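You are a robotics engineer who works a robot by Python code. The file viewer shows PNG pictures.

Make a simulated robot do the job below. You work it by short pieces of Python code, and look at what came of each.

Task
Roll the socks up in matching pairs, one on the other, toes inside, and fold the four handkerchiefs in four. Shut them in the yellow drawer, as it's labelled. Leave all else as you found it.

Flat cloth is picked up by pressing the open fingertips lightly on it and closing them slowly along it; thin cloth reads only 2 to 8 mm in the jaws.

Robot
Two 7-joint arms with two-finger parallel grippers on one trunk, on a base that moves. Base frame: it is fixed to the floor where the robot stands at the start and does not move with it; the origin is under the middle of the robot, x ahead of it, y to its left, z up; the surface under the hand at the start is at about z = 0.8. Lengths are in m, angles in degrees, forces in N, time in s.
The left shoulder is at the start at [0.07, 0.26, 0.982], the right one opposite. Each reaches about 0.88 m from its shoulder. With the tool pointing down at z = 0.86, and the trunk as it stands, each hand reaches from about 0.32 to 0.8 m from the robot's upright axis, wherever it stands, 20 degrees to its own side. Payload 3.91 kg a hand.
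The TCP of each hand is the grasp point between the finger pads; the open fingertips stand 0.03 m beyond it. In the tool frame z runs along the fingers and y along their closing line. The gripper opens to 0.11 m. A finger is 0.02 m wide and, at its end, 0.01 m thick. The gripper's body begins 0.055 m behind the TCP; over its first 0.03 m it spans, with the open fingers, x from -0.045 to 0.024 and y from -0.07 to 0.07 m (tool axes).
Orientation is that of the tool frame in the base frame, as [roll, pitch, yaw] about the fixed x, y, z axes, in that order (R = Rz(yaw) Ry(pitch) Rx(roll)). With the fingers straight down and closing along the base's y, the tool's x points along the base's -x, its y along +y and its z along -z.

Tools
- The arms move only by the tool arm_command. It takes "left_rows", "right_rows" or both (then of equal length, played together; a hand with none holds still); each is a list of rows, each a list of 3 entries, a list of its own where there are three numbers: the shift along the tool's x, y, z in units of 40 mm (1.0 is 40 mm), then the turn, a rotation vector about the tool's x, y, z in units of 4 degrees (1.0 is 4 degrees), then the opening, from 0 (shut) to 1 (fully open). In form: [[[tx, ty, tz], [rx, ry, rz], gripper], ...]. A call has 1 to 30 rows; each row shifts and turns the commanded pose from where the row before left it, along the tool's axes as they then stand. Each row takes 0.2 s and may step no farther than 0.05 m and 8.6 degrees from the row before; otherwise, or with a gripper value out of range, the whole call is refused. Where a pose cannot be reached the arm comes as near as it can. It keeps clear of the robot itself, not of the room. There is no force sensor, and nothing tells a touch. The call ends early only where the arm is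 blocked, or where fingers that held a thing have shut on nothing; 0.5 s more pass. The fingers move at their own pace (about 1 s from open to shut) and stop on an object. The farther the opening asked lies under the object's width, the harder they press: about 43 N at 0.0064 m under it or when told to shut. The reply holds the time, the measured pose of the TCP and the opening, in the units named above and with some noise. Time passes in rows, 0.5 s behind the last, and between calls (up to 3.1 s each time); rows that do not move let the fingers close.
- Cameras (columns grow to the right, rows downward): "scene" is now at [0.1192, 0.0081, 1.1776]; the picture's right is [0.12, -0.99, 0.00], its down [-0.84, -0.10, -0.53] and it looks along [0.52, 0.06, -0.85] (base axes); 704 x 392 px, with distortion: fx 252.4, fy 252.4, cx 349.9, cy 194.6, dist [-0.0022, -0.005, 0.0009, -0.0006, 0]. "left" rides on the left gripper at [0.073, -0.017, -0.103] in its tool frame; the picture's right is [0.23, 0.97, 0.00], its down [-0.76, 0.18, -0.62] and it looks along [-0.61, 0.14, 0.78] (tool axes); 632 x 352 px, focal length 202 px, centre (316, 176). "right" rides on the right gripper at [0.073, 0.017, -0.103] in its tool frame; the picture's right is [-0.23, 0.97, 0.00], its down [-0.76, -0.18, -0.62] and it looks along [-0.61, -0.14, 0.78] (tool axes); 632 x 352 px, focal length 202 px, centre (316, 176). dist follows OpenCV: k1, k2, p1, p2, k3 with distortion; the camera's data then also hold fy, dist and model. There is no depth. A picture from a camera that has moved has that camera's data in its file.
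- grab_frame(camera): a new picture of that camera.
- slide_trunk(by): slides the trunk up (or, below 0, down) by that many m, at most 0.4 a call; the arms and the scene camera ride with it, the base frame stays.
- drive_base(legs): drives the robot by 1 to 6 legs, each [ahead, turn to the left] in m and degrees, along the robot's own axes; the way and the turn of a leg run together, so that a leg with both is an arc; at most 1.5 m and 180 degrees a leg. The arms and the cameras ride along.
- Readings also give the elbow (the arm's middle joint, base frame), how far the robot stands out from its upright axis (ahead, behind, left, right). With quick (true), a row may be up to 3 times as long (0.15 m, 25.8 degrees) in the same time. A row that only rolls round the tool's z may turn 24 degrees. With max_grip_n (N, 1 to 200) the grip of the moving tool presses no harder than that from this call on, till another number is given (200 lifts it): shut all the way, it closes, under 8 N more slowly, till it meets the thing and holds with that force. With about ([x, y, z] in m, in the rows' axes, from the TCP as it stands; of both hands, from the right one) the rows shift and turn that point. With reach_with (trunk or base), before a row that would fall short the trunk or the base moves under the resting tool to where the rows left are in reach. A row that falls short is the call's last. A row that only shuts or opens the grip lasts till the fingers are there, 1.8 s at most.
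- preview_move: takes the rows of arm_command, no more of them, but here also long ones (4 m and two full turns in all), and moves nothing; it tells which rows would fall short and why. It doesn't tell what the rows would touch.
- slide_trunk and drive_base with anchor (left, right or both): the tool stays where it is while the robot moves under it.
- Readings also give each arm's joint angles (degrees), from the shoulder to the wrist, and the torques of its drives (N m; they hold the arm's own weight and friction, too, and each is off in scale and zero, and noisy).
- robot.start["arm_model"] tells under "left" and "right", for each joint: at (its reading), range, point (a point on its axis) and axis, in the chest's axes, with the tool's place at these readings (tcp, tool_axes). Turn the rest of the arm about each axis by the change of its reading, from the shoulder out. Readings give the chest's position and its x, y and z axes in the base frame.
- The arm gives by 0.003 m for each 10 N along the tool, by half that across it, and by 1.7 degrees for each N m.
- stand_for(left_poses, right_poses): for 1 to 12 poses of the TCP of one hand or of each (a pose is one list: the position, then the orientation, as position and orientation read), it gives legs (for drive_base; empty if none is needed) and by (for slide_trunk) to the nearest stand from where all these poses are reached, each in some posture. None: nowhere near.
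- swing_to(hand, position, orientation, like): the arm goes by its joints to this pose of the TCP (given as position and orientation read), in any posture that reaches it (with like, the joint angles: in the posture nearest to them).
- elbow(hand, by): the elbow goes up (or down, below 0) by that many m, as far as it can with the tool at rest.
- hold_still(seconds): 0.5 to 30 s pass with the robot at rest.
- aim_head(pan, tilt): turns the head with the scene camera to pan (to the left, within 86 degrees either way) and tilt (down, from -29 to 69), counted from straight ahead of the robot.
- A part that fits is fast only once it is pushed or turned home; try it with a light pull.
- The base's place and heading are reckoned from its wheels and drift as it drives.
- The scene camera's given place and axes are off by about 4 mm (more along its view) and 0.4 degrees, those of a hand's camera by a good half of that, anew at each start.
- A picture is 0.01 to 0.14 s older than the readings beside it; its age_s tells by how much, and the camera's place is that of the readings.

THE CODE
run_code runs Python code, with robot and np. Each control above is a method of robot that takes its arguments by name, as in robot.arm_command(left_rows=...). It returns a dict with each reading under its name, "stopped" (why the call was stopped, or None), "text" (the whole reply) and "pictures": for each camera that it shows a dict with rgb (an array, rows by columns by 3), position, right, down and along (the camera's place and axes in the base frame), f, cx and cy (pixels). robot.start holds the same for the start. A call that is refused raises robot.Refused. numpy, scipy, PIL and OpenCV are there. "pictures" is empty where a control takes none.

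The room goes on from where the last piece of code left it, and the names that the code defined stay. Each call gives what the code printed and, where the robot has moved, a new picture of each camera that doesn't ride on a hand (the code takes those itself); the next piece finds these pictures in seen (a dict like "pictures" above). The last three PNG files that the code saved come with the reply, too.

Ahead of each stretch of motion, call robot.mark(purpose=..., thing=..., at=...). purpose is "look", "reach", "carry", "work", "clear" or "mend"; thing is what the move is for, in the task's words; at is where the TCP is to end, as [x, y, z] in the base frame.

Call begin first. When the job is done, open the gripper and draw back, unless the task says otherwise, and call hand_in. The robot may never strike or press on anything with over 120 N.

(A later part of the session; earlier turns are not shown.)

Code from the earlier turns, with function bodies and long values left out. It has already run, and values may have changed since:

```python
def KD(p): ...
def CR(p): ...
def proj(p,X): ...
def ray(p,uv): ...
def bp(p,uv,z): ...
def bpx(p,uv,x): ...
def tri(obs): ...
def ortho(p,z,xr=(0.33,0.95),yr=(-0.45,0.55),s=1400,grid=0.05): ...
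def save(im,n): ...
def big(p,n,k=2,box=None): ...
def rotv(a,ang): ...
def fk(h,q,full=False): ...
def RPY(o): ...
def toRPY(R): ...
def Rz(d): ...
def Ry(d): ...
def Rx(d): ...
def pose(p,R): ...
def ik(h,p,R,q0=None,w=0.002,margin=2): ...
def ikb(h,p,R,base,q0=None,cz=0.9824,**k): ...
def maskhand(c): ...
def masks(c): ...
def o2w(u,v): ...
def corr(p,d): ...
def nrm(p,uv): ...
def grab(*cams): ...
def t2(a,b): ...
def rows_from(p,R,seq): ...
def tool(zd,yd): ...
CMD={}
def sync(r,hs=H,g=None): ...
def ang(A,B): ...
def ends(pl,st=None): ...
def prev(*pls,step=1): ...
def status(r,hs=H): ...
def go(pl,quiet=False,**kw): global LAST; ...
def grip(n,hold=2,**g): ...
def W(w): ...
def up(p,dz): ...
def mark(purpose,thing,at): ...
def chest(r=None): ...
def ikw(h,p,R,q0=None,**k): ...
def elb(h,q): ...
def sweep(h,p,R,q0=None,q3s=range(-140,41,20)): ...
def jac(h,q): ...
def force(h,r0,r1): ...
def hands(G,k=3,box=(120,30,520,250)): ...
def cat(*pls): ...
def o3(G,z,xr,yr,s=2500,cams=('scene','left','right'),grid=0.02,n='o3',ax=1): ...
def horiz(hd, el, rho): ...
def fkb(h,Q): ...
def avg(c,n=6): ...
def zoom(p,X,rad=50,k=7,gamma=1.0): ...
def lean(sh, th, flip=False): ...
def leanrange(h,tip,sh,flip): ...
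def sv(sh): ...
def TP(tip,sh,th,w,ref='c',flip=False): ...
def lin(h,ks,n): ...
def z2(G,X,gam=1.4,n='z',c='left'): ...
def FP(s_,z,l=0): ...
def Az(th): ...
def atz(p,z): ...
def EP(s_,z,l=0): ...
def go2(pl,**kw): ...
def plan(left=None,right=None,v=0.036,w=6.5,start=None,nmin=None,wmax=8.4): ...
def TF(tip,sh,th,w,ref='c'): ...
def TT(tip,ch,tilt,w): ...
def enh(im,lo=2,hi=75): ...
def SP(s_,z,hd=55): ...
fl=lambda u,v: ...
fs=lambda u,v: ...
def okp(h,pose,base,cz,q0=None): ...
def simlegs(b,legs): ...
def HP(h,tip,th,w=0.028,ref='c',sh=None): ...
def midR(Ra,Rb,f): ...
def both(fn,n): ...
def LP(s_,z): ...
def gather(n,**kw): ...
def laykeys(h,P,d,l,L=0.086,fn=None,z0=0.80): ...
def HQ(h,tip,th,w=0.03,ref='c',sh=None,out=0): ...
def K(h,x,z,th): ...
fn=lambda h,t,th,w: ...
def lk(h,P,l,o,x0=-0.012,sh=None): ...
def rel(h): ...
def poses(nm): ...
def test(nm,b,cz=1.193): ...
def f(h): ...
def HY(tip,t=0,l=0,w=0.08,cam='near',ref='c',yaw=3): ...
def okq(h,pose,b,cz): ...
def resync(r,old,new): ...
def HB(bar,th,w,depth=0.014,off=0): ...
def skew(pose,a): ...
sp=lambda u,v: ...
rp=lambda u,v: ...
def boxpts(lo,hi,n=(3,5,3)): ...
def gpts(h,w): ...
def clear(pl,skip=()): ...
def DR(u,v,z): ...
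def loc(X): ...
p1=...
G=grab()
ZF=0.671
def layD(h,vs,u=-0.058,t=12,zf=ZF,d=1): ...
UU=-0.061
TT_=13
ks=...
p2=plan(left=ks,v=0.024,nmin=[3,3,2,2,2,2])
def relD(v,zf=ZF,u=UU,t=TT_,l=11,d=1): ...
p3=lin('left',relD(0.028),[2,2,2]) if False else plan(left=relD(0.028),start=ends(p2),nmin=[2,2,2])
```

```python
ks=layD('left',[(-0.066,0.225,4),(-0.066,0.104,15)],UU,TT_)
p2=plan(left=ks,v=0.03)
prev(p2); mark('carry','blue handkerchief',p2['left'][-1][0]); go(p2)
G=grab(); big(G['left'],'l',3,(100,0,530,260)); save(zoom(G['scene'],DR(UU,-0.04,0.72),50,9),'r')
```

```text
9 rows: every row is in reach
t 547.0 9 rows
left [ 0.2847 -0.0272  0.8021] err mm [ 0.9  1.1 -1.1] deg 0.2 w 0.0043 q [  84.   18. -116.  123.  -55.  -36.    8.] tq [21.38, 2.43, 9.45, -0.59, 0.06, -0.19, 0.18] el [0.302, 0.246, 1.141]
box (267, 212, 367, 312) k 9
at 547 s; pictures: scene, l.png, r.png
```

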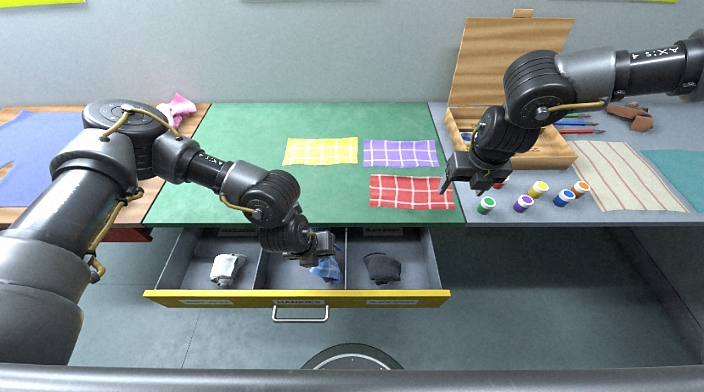

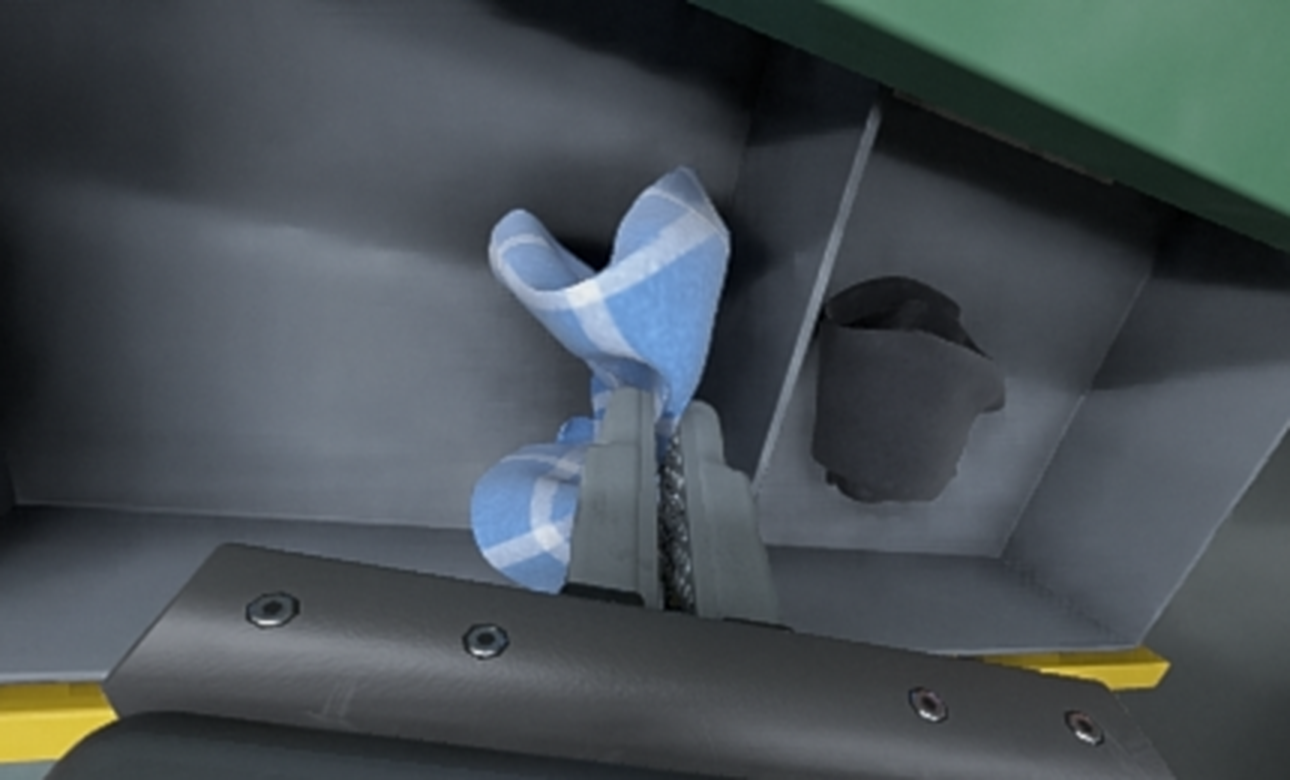

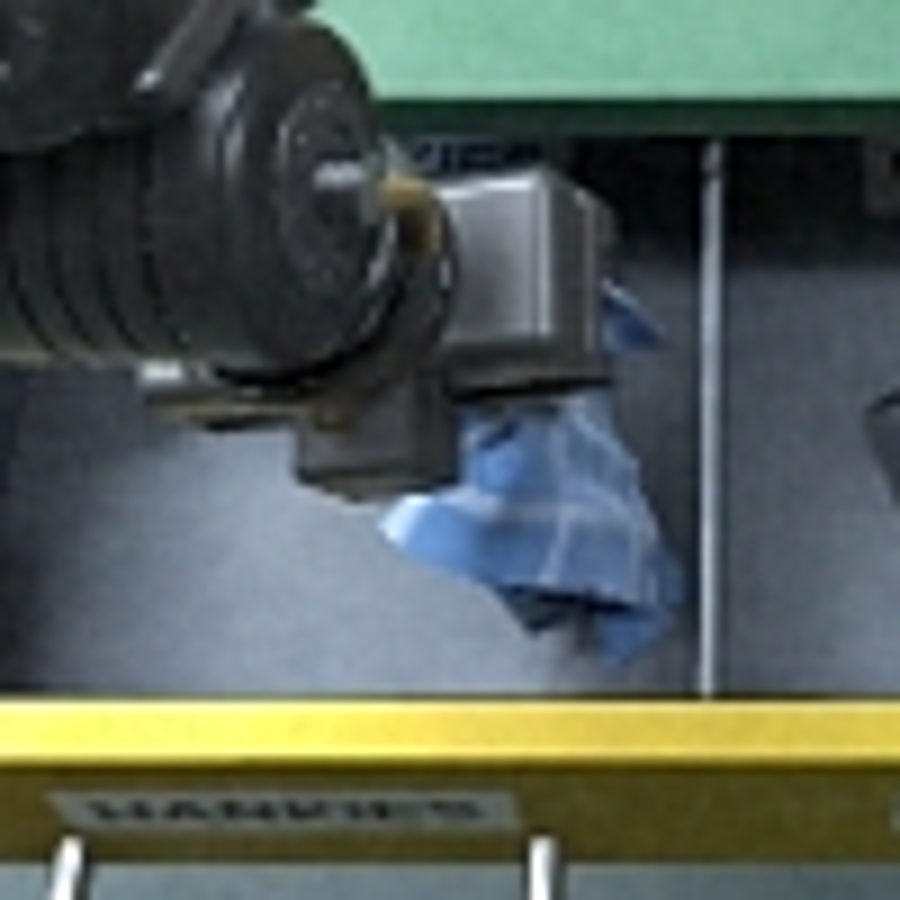

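```python
ks=layD('left',[(-0.030,0.095,20),(-0.002,0.074,22),(0.019,0.044,18),(0.030,0.015,10)],UU,TT_)
p2=plan(left=ks,v=0.02,nmin=[2,2,2,2])
prev(p2); clear(p2); mark('carry','blue handkerchief',p2['left'][-1][0]); go(p2)
G=grab(); big(G['left'],'l',3,(100,0,530,260)); save(zoom(G['scene'],DR(UU,-0.0,0.70),50,9),'r')
```

```text
9 rows: every row is in reach
[(0.009, 8, 'left/body/divL'), (0.018, 8, 'left/body/front'), (0.029, 8, 'left/cam/table')]
t 549.5 9 rows
left [0.279  0.0665 0.7136] err mm [ 0.7  1.5 -1.2] deg 0.1 w 0.0046 q [  73.   31. -120.  115.  -44.  -40.  -18.] tq [19.92, 2.55, 7.51, -0.02, 0.07, -0.23, 0.15] el [0.25, 0.326, 1.079]
box (254, 215, 354, 315) k 9
at 550 s; pictures: scene, l.png, r.png
```

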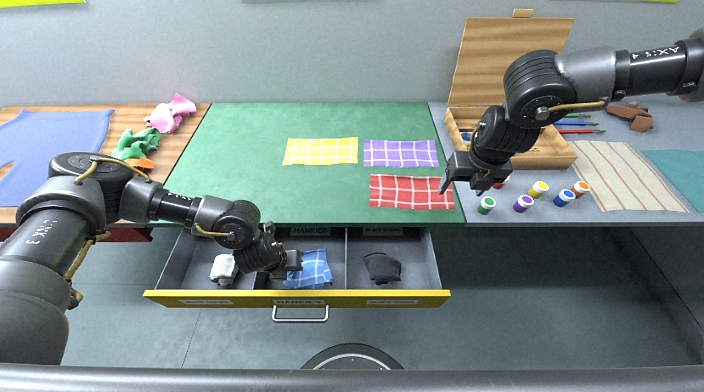

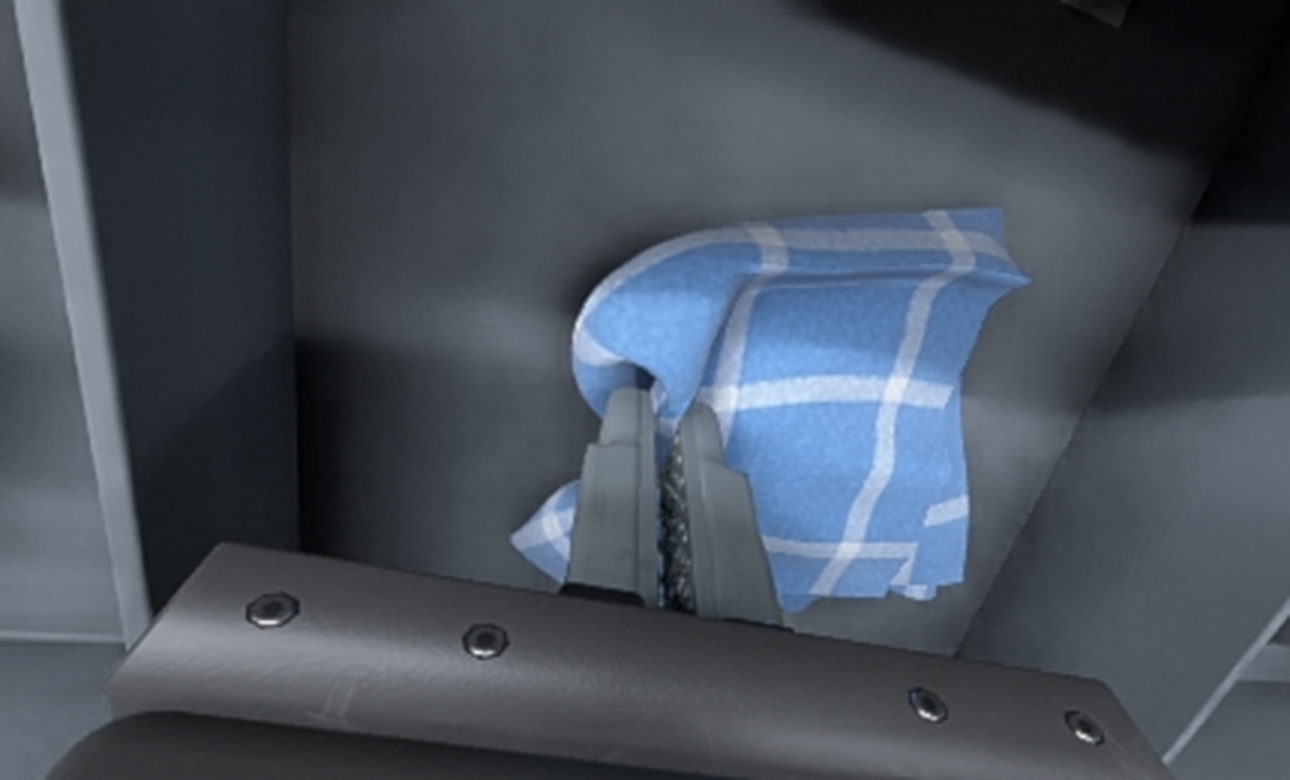

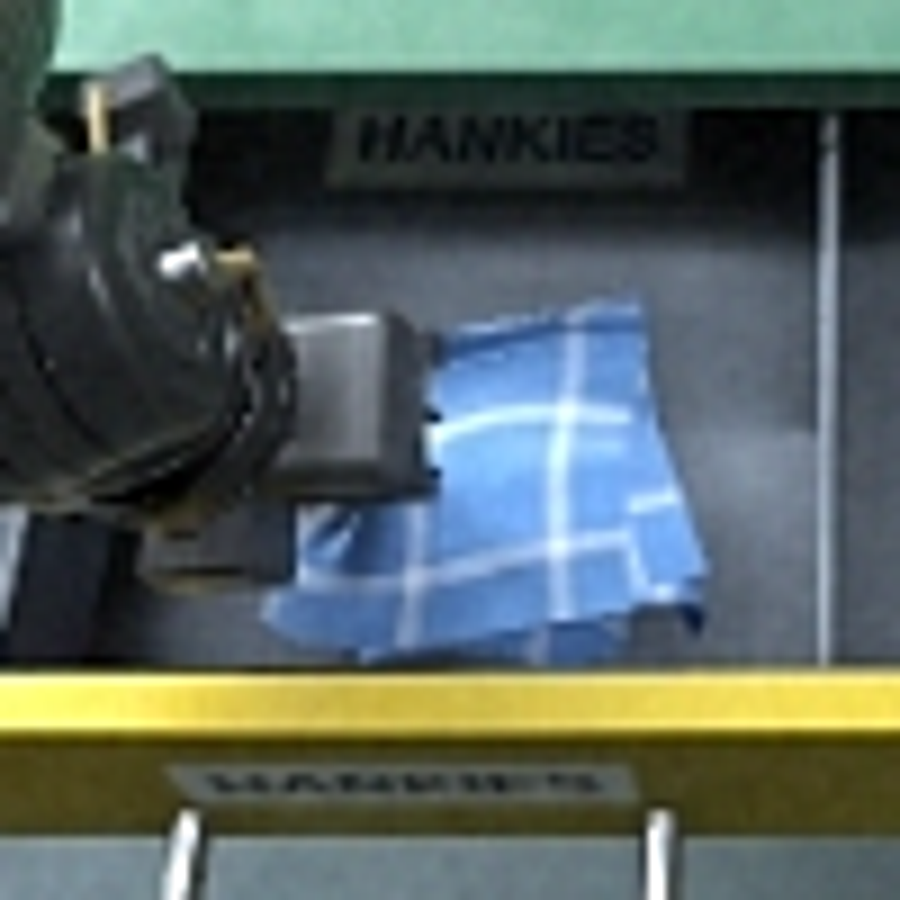

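```python
p3=plan(left=relD(0.030,l=10)+[HY(DR(UU,0.052,0.775),TT_,2,0.036,'away','R',3.4)],nmin=[2,2,2,2])
prev(p3); clear(p3); mark('clear','blue handkerchief',p3['left'][-1][0]); go(p3)
G={c:avg(c,4) for c in ['scene','left']}; big(G['left'],'l',4,(200,20,500,200)); save(zoom(G['scene'],DR(UU,-0.0,0.68),50,9),'r')
save(np.hstack([ortho(G[c],0.673,(0.18,0.40),(-0.10,0.16),3000,0.02) for c in ('scene','left')]),'o3')
```

```text
9 rows: every row is in reach
[(0.004, 5, 'left/fing/divL'), (0.01, 0, 'left/body/divL'), (0.018, 0, 'left/body/front')]
t 551.8 9 rows
left [0.2773 0.1018 0.8028] err mm [ 1.1  0.9 -0.8] deg 0.3 w 0.0353 q [  87.   30. -121.  128.  -64.  -35.    4.] tq [19.85, 1.66, 7.92, -1.22, -0.22, -0.12, 0.15] el [0.274, 0.318, 1.163]
box (255, 218, 355, 318) k 9
at 552 s; pictures: scene, l.png, r.png, o3.png
```

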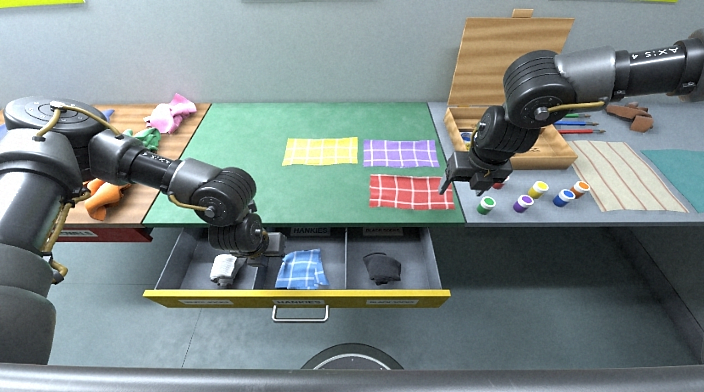

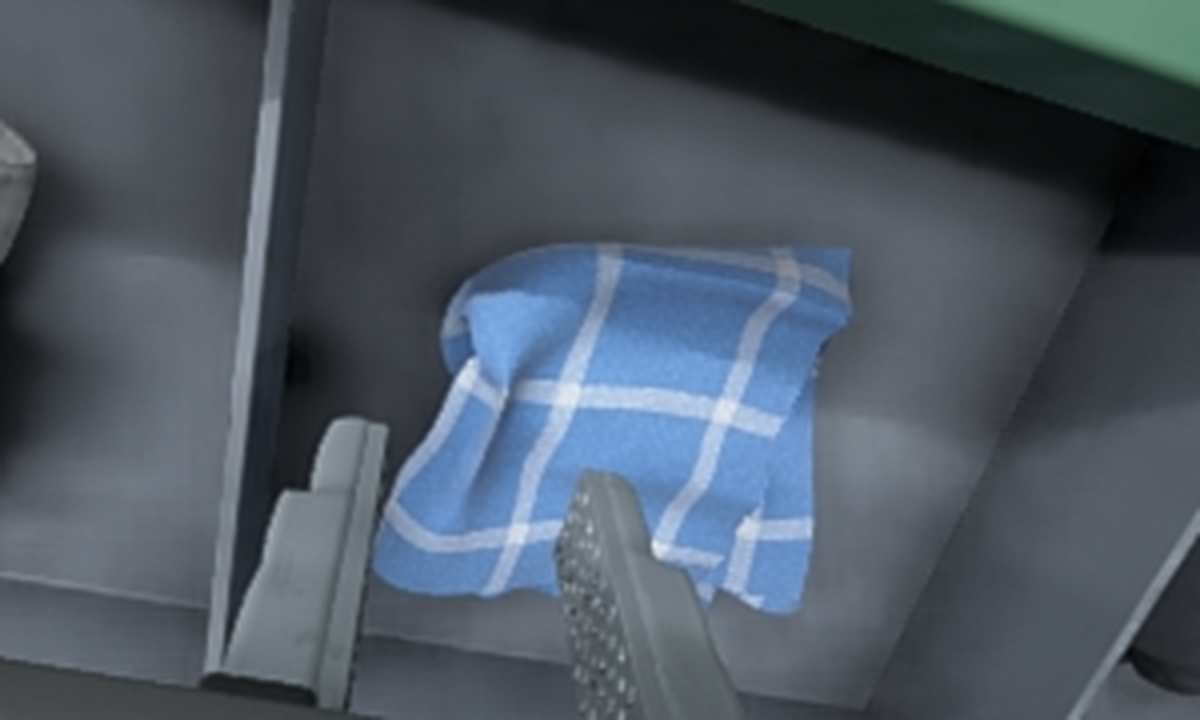

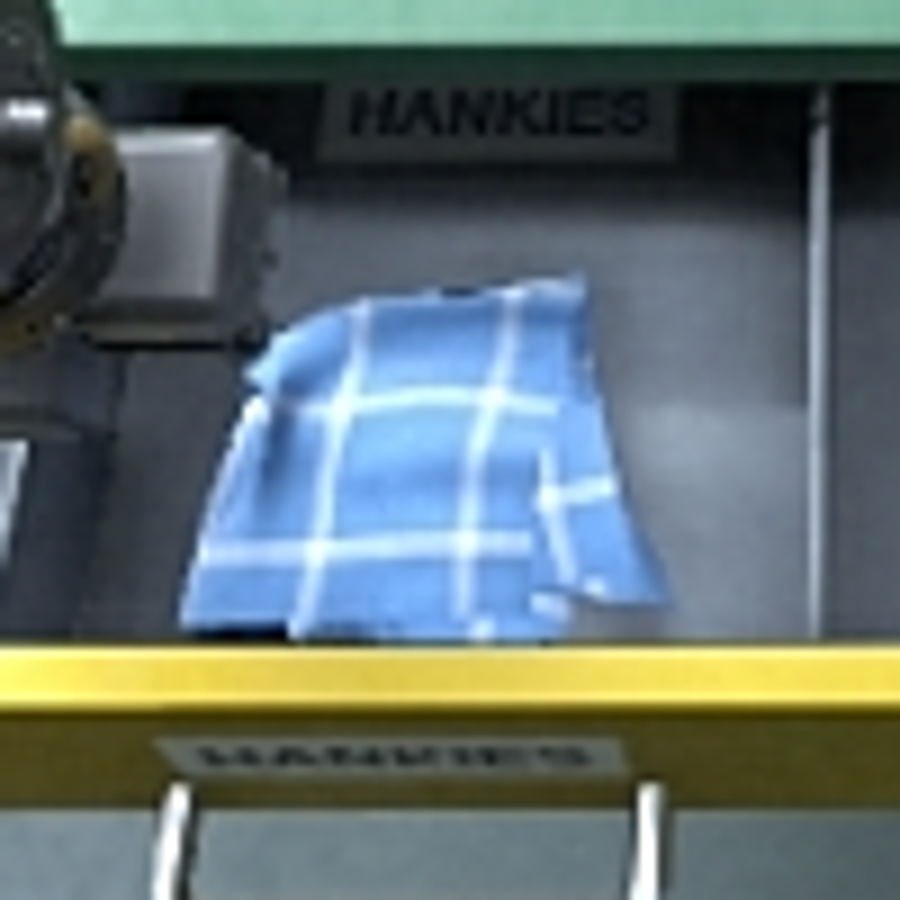

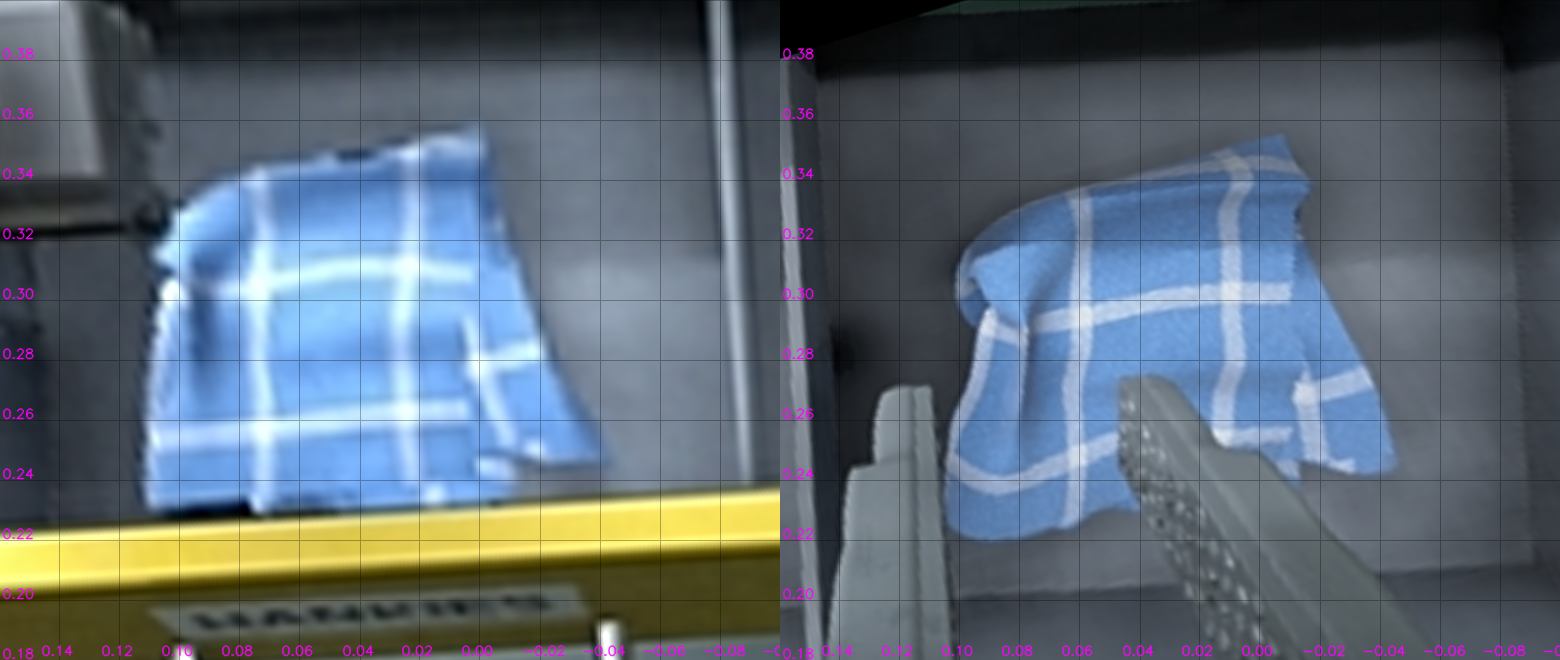

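```python
MR=np.array([0.259,-0.032,0.6725])
p1=plan(left=[HY(up(MR,0.06)+[0.003,0.02,0],4,0,0.05,'away','R',5),HY(up(MR,0.03),1,0,0.055,'away','R',6)],v=0.03)
prev(p1); clear(p1); clear({'left':[HY(MR,1,-2,0.055,'away','R',6)]})
mark('mend','blue handkerchief',p1['left'][-1][0]); go(p1)
G={c:avg(c,6) for c in ['scene','left']}; big(G['left'],'l',5,(160,20,460,200))
save(enh(ortho(G['left'],0.673,(0.18,0.38),(-0.08,0.14),5000,0.02),2,99.5),'o3')
```

```text
6 rows: every row is in reach
[(0.02, 5, 'left/body/front')]
[(0.003, 0, 'left/body/front'), (0.013, 0, 'left/cam/table'), (0.017, 0, 'left/body/divR')]
t 553.4 6 rows
left [ 0.257  -0.0036  0.7306] err mm [ 1.4  1.1 -1.9] deg 0.1 w 0.0551 q [  78.   11. -120.  110.  -63.  -22.   10.] tq [20.84, 2.19, 8.69, -0.21, -0.25, -0.06, 0.11] el [0.305, 0.2, 1.102]
at 553 s; pictures: scene, l.png, o3.png
```

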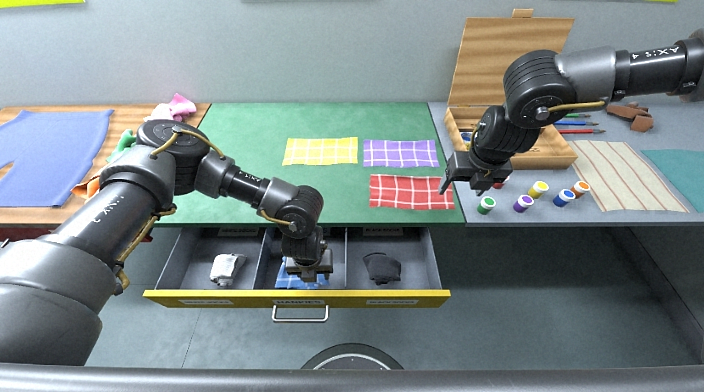

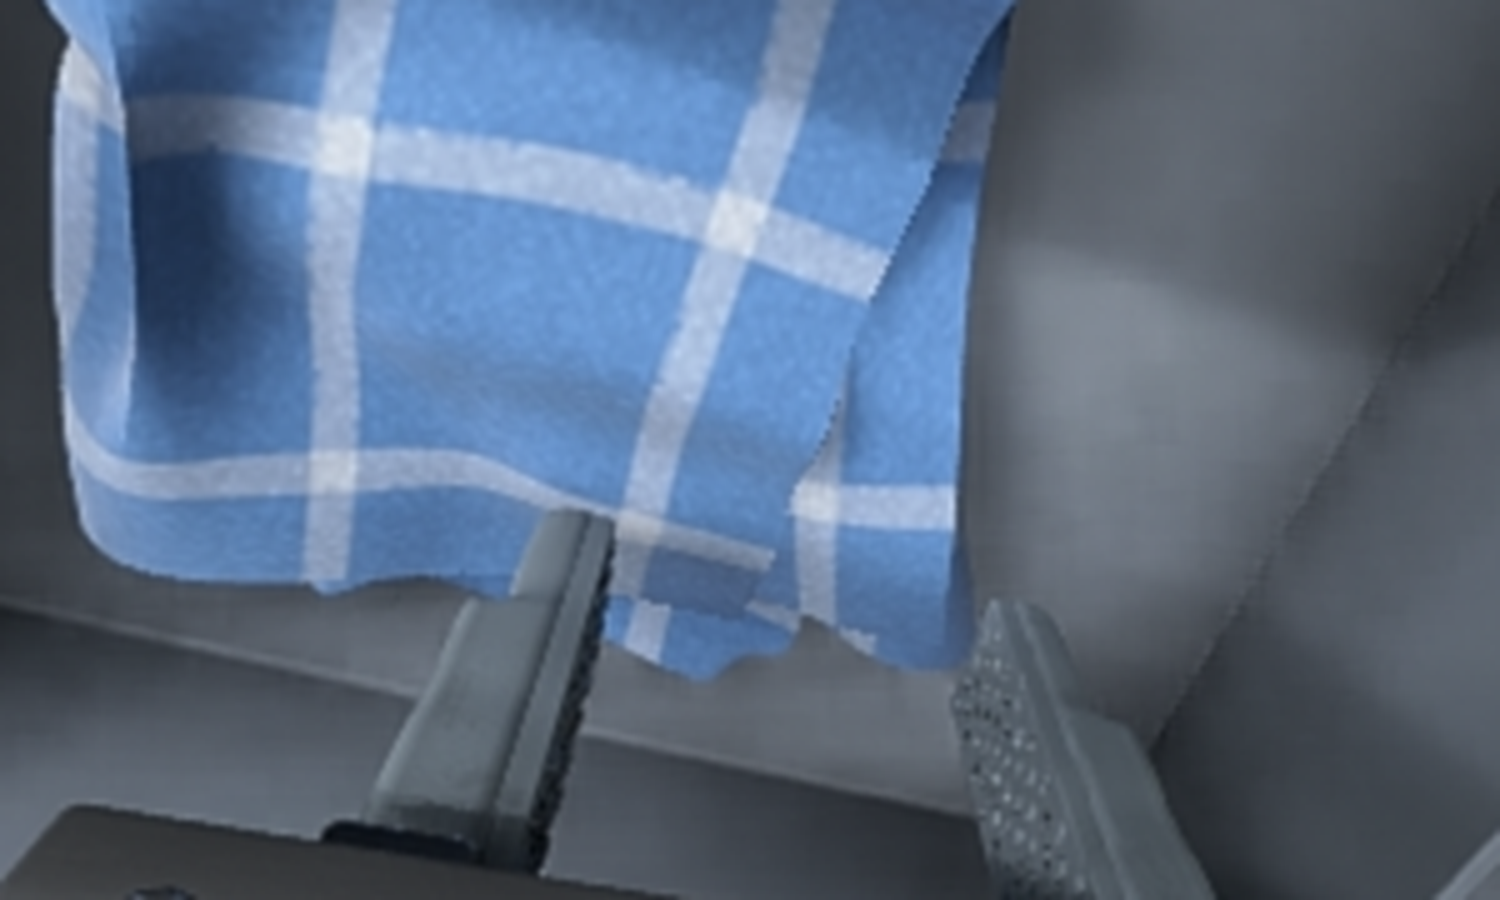

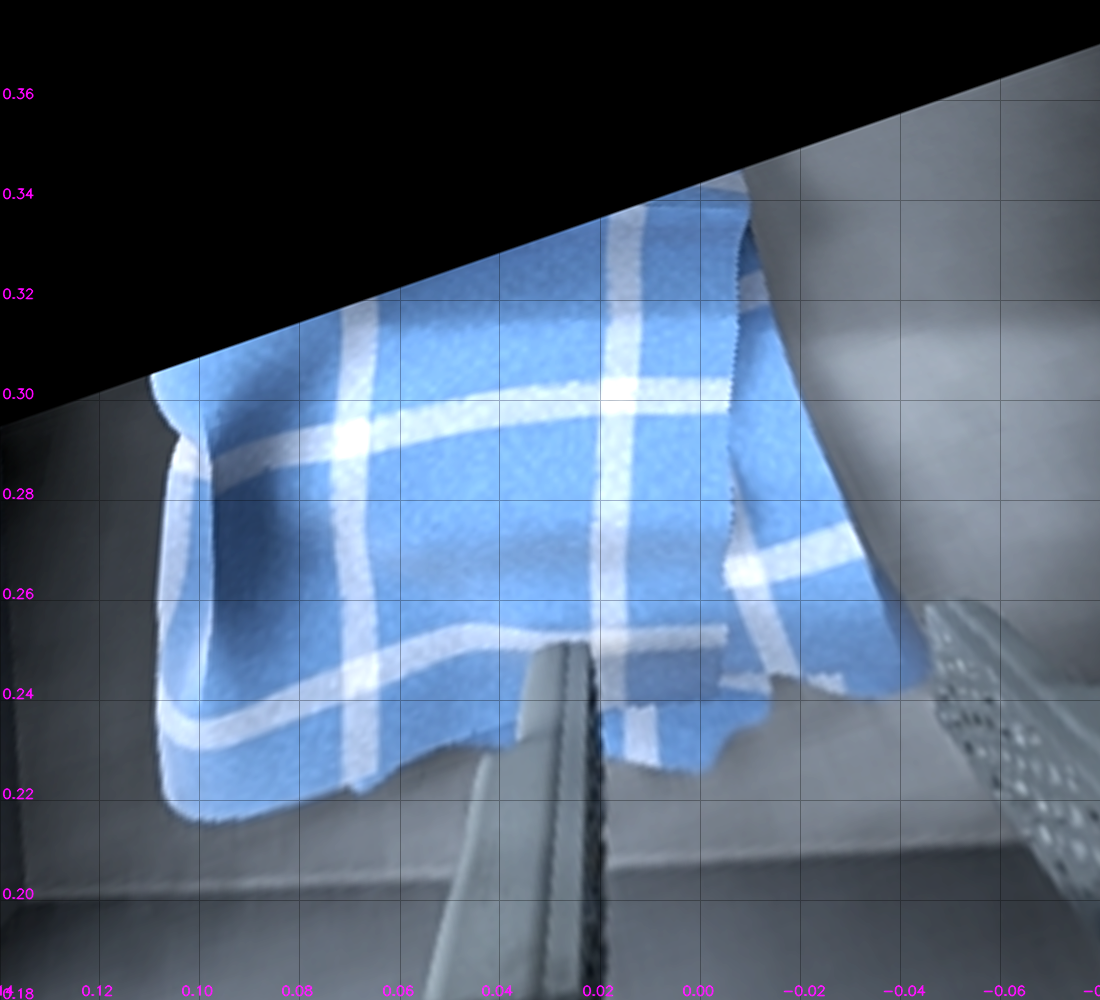

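```python
MR=np.array([0.2565,-0.0365,0.6755])
def MP(p): return HY(p,-1,-16,0.09,'away','R',3.4)
p1=plan(left=[MP(up(MR,0.014)),MP(MR)],nmin=[3,2])
pz={'left':[MP(MR+[0,0,-0.003]),MP(MR+[-0.003,0.023,-0.003])]}
prev(p1,pz); clear(p1); clear(pz)
```

```text
8 rows: every row is in reach
[(0.006, 5, 'left/body/front'), (0.01, 5, 'left/body/divR'), (0.014, 5, 'left/cam/table'), (0.015, 4, 'left/fing/divR')]
[(0.004, 1, 'left/body/front'), (0.007, 0, 'left/body/divR'), (0.012, 0, 'left/cam/table'), (0.013, 0, 'left/fing/divR')]
at 553 s; pictures: scene
```

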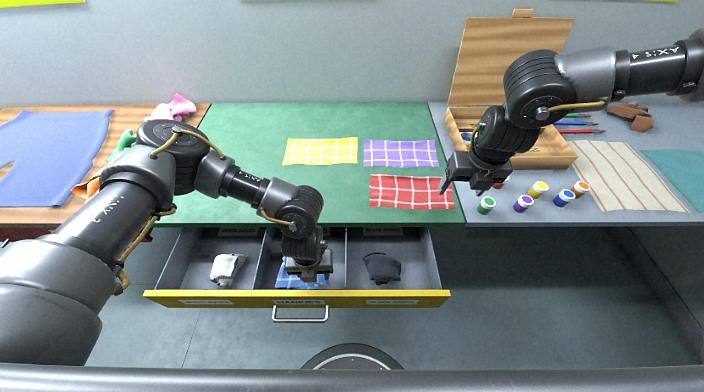

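```python
MR=np.array([0.2565,-0.030,0.678])
p1=plan(left=[MP(up(MR,0.014)),MP(MR)],nmin=[3,2])
mark('mend','blue handkerchief',p1['left'][-1][0])
r=go(p1); e0=(np.array(r['left_position'])-CMD['left'][0])[2]
for i in range(4):
    MR=MR+[0,0,-0.0015]; r=go(lin('left',[MP(MR)],[1])); e=(np.array(r['left_position'])-CMD['left'][0])[2]
    if e>-0.0003: break
print(MR)
G={c:avg(c,4) for c in ['left']}; big(G['left'],'l',4,(160,20,500,230))
```

```text
t 555.0 6 rows
left [0.256  0.0062 0.7175] err mm [ 1.1  1.2 -1.7] deg 0.2 w 0.0898 q [  78.   -1. -125.  100.  -73.  -13.   14.] tq [20.9, 1.41, 7.46, -1.19, -0.54, 0.12, 0.1] el [0.311, 0.123, 1.101]
t 555.5 1 rows
left [0.2562 0.0063 0.7163] err mm [ 1.3  1.3 -1.4] deg 0.2 w 0.0898 q [  78.   -1. -125.  100.  -73.  -13.   14.] tq [20.99, 0.38, 7.25, -1.44, -0.59, 0.1, 0.08] el [0.31, 0.124, 1.1]
t 556.1 1 rows
left [0.2562 0.0061 0.7156] err mm [ 1.3  1.1 -0.6] deg 0.2 w 0.0898 q [  78.   -1. -125.  100.  -73.  -13.   14.] tq [20.61, 1.15, 7.37, -1.59, -0.48, 0.07, 0.11] el [0.31, 0.123, 1.1]
t 556.6 1 rows
left [0.256  0.0057 0.7151] err mm [1.1 0.7 0.4] deg 0.2 w 0.0898 q [  78.   -1. -125.  100.  -73.  -13.   14.] tq [19.25, 1.04, 6.83, -1.69, -0.29, -0.19, 0.11] el [0.31, 0.124, 1.099]
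[ 0.2565 -0.03    0.6735]
at 557 s; pictures: scene, l.png
```

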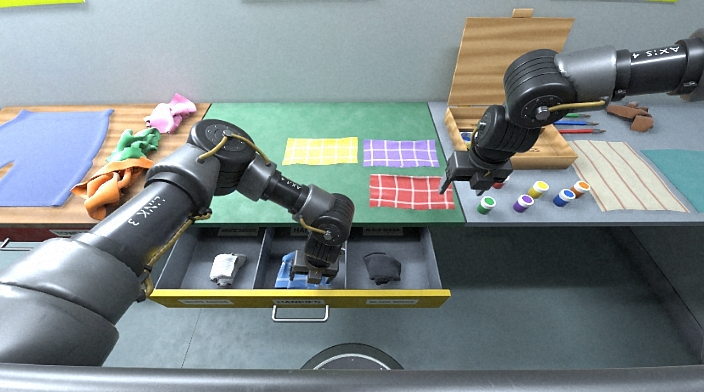

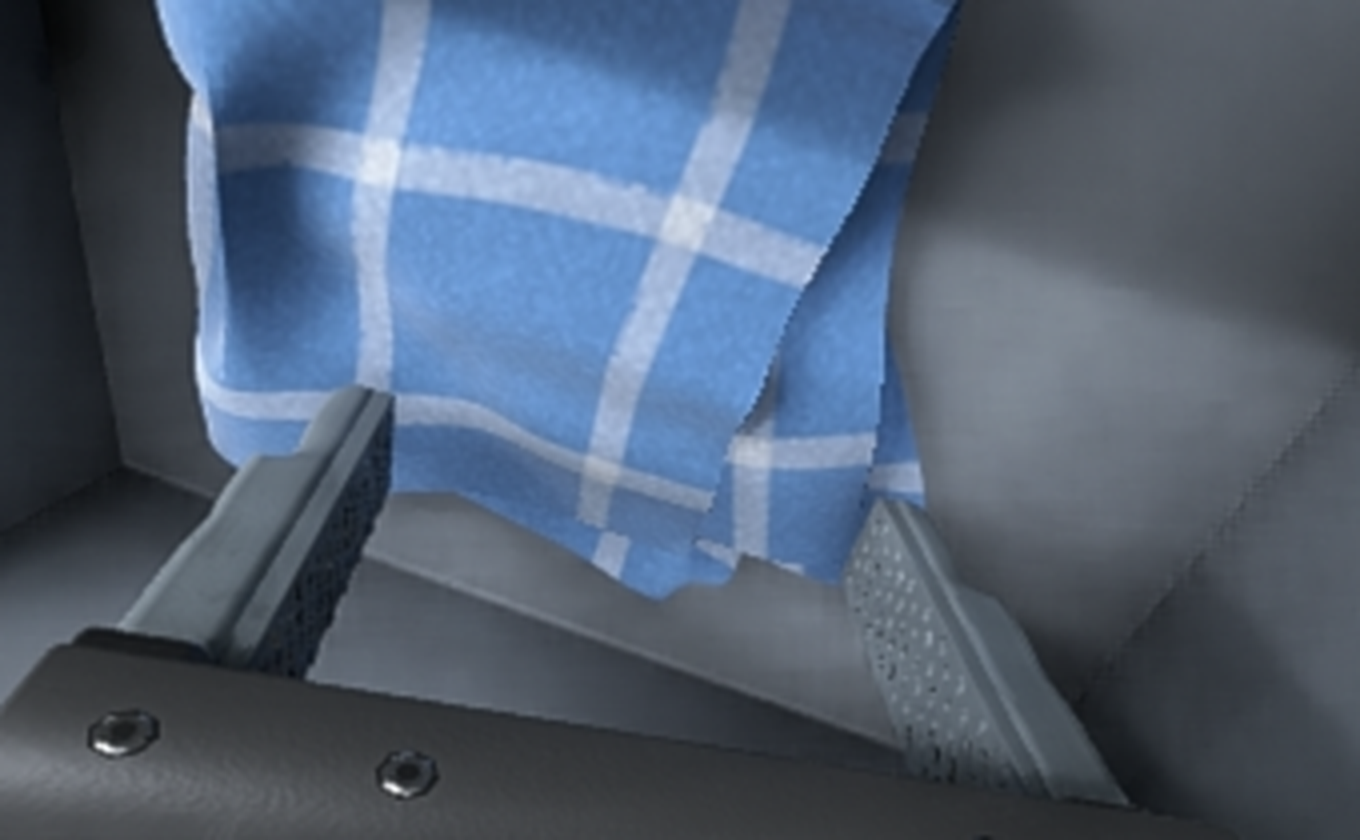

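```python
M2=MR+[-0.002,0.021,0.0008]
r=go(plan(left=[MP(M2)],v=0.006))
G={c:avg(c,4) for c in ['left']}; big(G['left'],'l',4,(160,20,500,230))
save(enh(ortho(G['left'],0.673,(0.18,0.38),(-0.08,0.14),4000,0.02),2,99.5),'o3')
```

```text
t 557.8 5 rows
left [0.2538 0.0263 0.7151] err mm [ 0.9  0.3 -0.4] deg 0.4 w 0.0898 q [  78.    2. -126.  102.  -72.  -14.   13.] tq [20.49, 1.7, 6.04, -1.3, -0.65, 0.2, 0.15] el [0.311, 0.144, 1.1]
at 558 s; pictures: scene, l.png, o3.png
```

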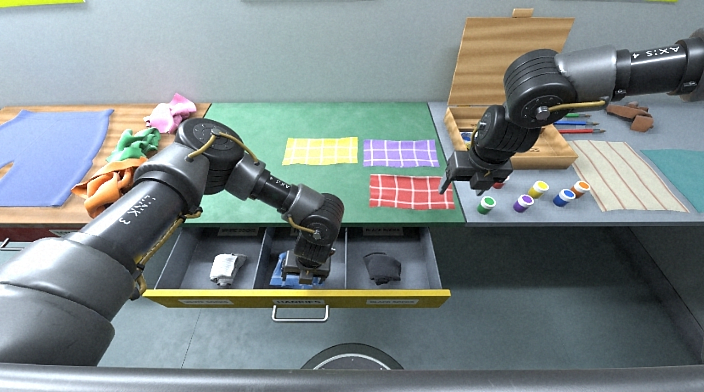

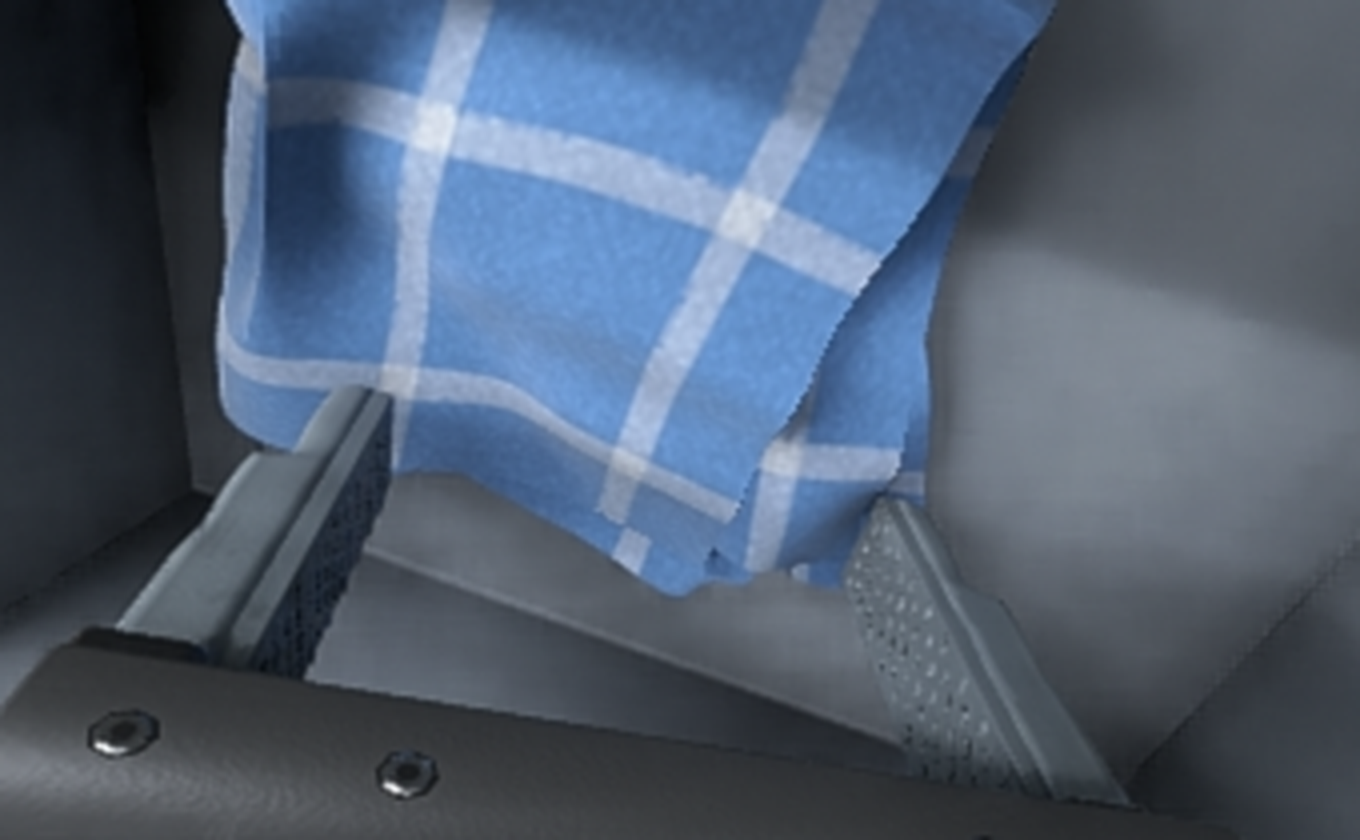

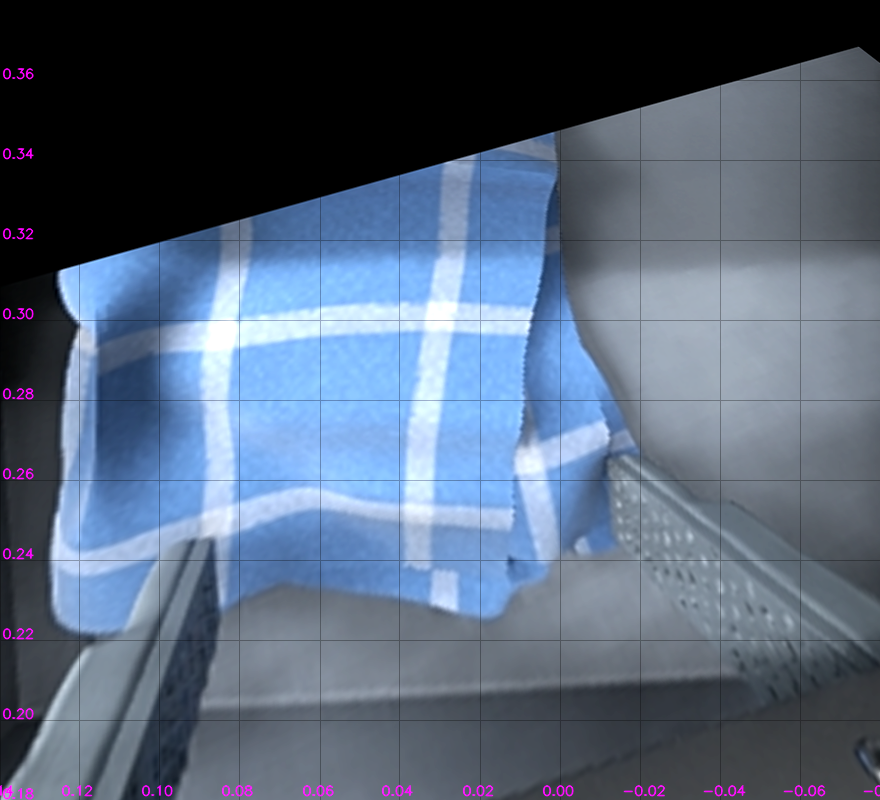

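```python
def MQ(p,l,w): return HY(p,-1,l,w,'away','R',3.4)
M3=M2+[0,-0.001,-0.0022]
p1=lin('left',[MQ(M2+[0,0,0.0],-15,0.038),MQ(M3,-2.5,0.038)],[3,3])
clear(p1); r=go(p1)
G={c:avg(c,3) for c in ['left']}; im0=enh(ortho(G['left'],0.673,(0.18,0.38),(-0.08,0.14),4000,0.02),2,99.5)
r=go(lin('left',[MQ(M3+[0,0,0.0005],-4,0.016)],[4]))
G={c:avg(c,3) for c in ['left']}; big(G['left'],'l',4,(160,20,500,230))
save(np.hstack([im0,enh(ortho(G['left'],0.673,(0.18,0.38),(-0.08,0.14),4000,0.02),2,99.5)]),'o3')
```

```text
[(0.006, 5, 'left/body/front'), (0.008, 2, 'left/body/divR'), (0.01, 5, 'left/cam/table')]
t 559.5 6 rows
left [0.2548 0.0088 0.7026] err mm [ 0.8  1.1 -0.3] deg 0.2 w 0.038 q [  76.   10. -123.  105.  -61.  -21.    4.] tq [19.84, 1.62, 7.36, -0.82, -0.15, -0.04, 0.14] el [0.303, 0.195, 1.089]
t 560.8 4 rows
left [ 0.2548 -0.0027  0.7026] err mm [ 0.1  1.4 -0.5] deg 0.3 w 0.0149 q [  77.    7. -124.  104.  -62.  -19.    7.] tq [19.81, 0.92, 7.04, -1.07, -0.05, 0.36, 0.16] el [0.306, 0.174, 1.092]
at 561 s; pictures: scene, l.png, o3.png
```

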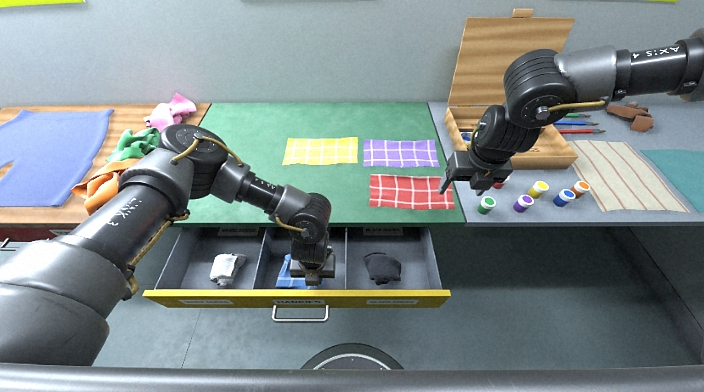

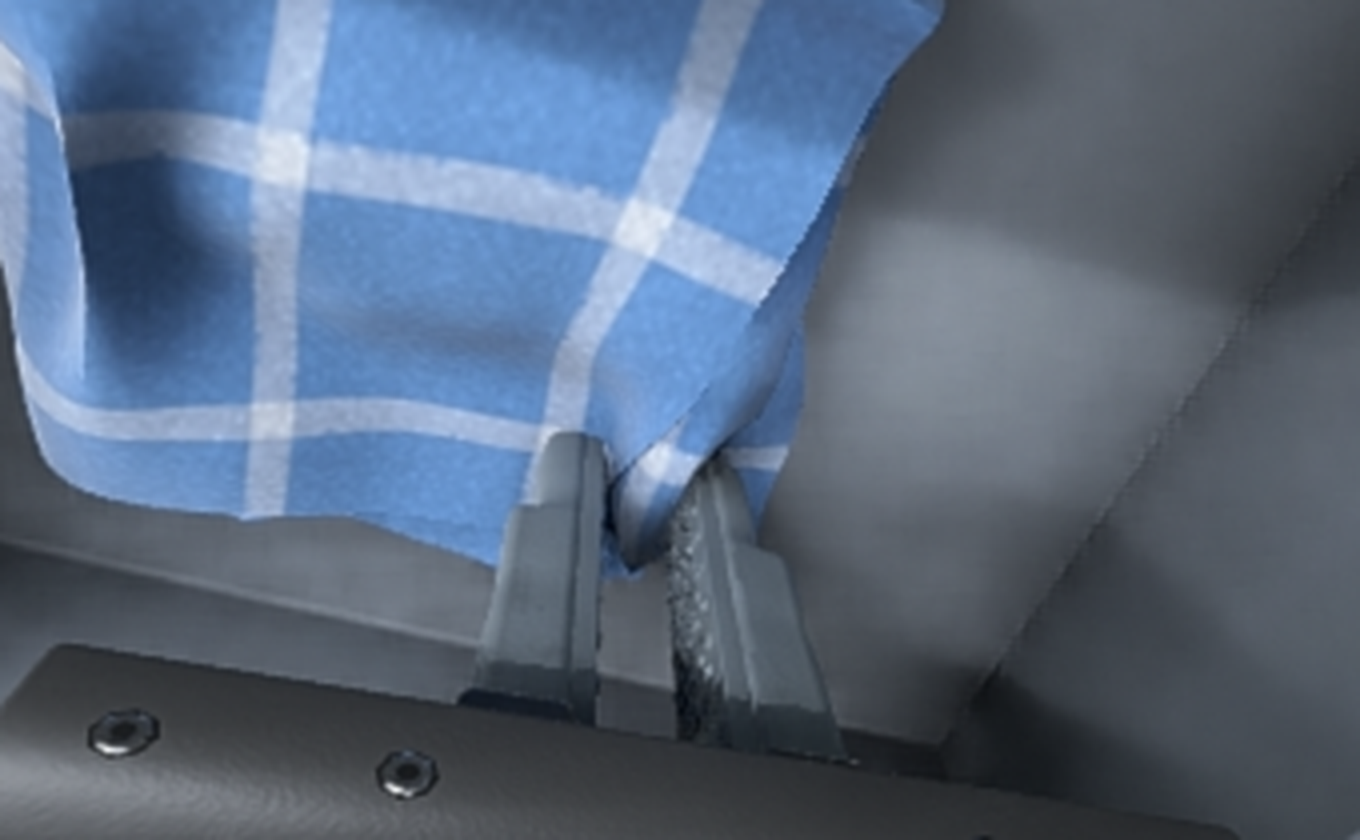

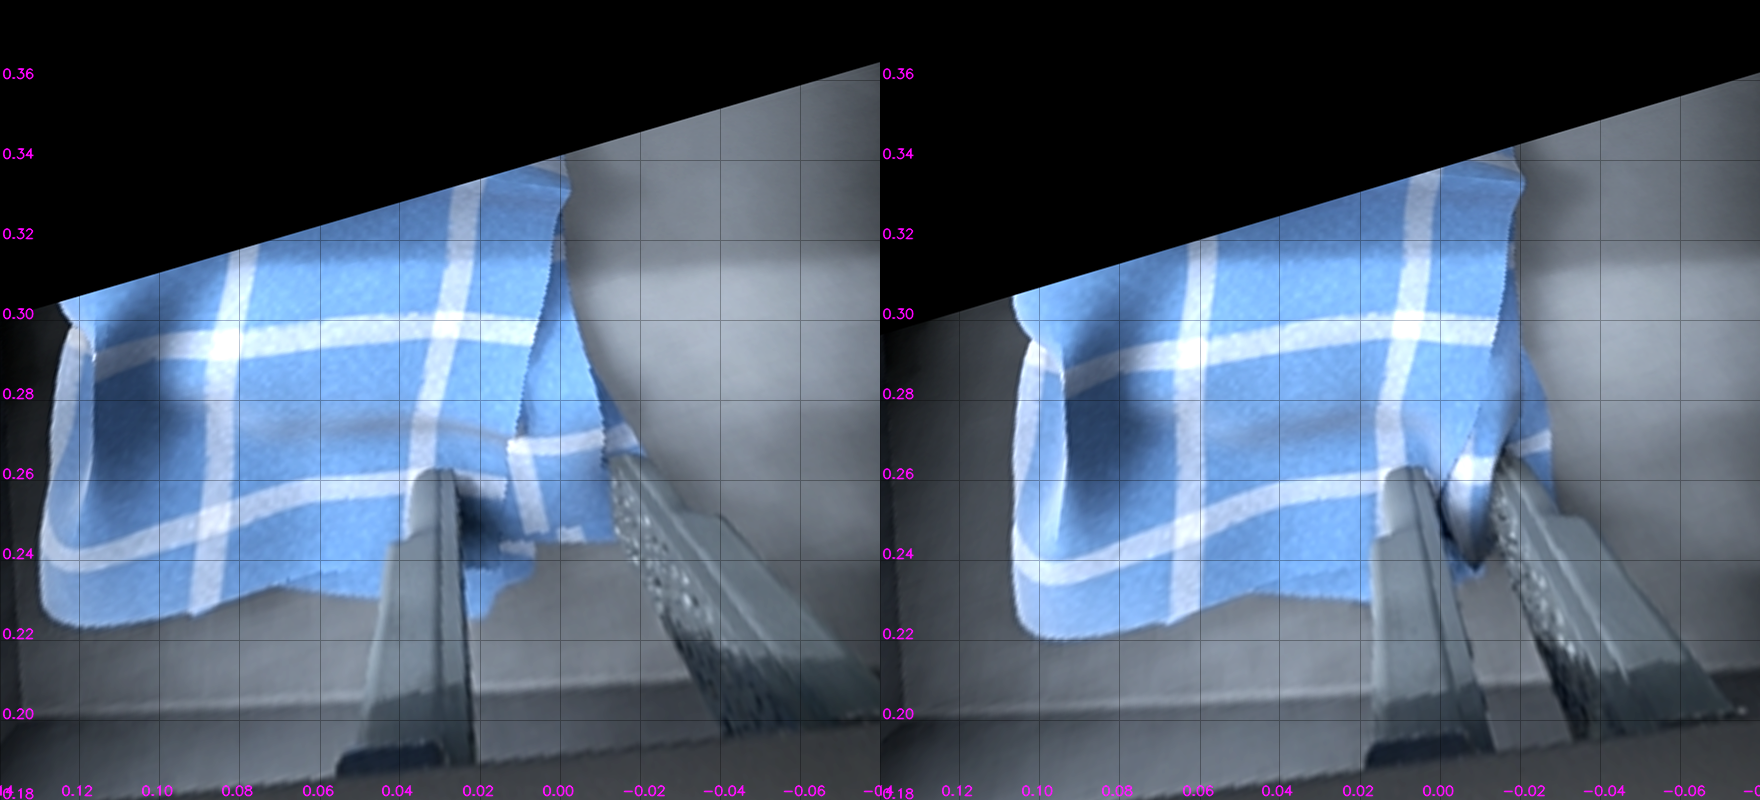

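```python
p1=plan(left=[MQ(M3+[0,-0.002,0.008],-2,0.022),HY([0.285,0.02,0.735],6,0,0.04,'away','c',3.4),HY([0.295,0.035,0.775],10,0,0.045,'away','c',3.4)],v=0.03)
clear(p1); r=go(p1)
G={c:avg(c,5) for c in ['left','scene']}; big(G['left'],'l',5,(180,20,480,200))
save(np.hstack([enh(ortho(G[c],0.673,(0.18,0.38),(-0.08,0.14),4000,0.02),2,99.5) for c in G]),'o3')
```

```text
[(0.005, 0, 'left/body/front'), (0.011, 0, 'left/cam/table'), (0.022, 0, 'left/body/divR')]
t 562.4 6 rows
left [0.2904 0.0357 0.8035] err mm [ 0.6  1.  -1. ] deg 0.2 w 0.0446 q [  89.   16. -121.  122.  -66.  -26.   13.] tq [21.9, 2.37, 8.58, -1.25, -0.29, -0.06, 0.1] el [0.309, 0.233, 1.174]
at 562 s; pictures: scene, l.png, o3.png
```

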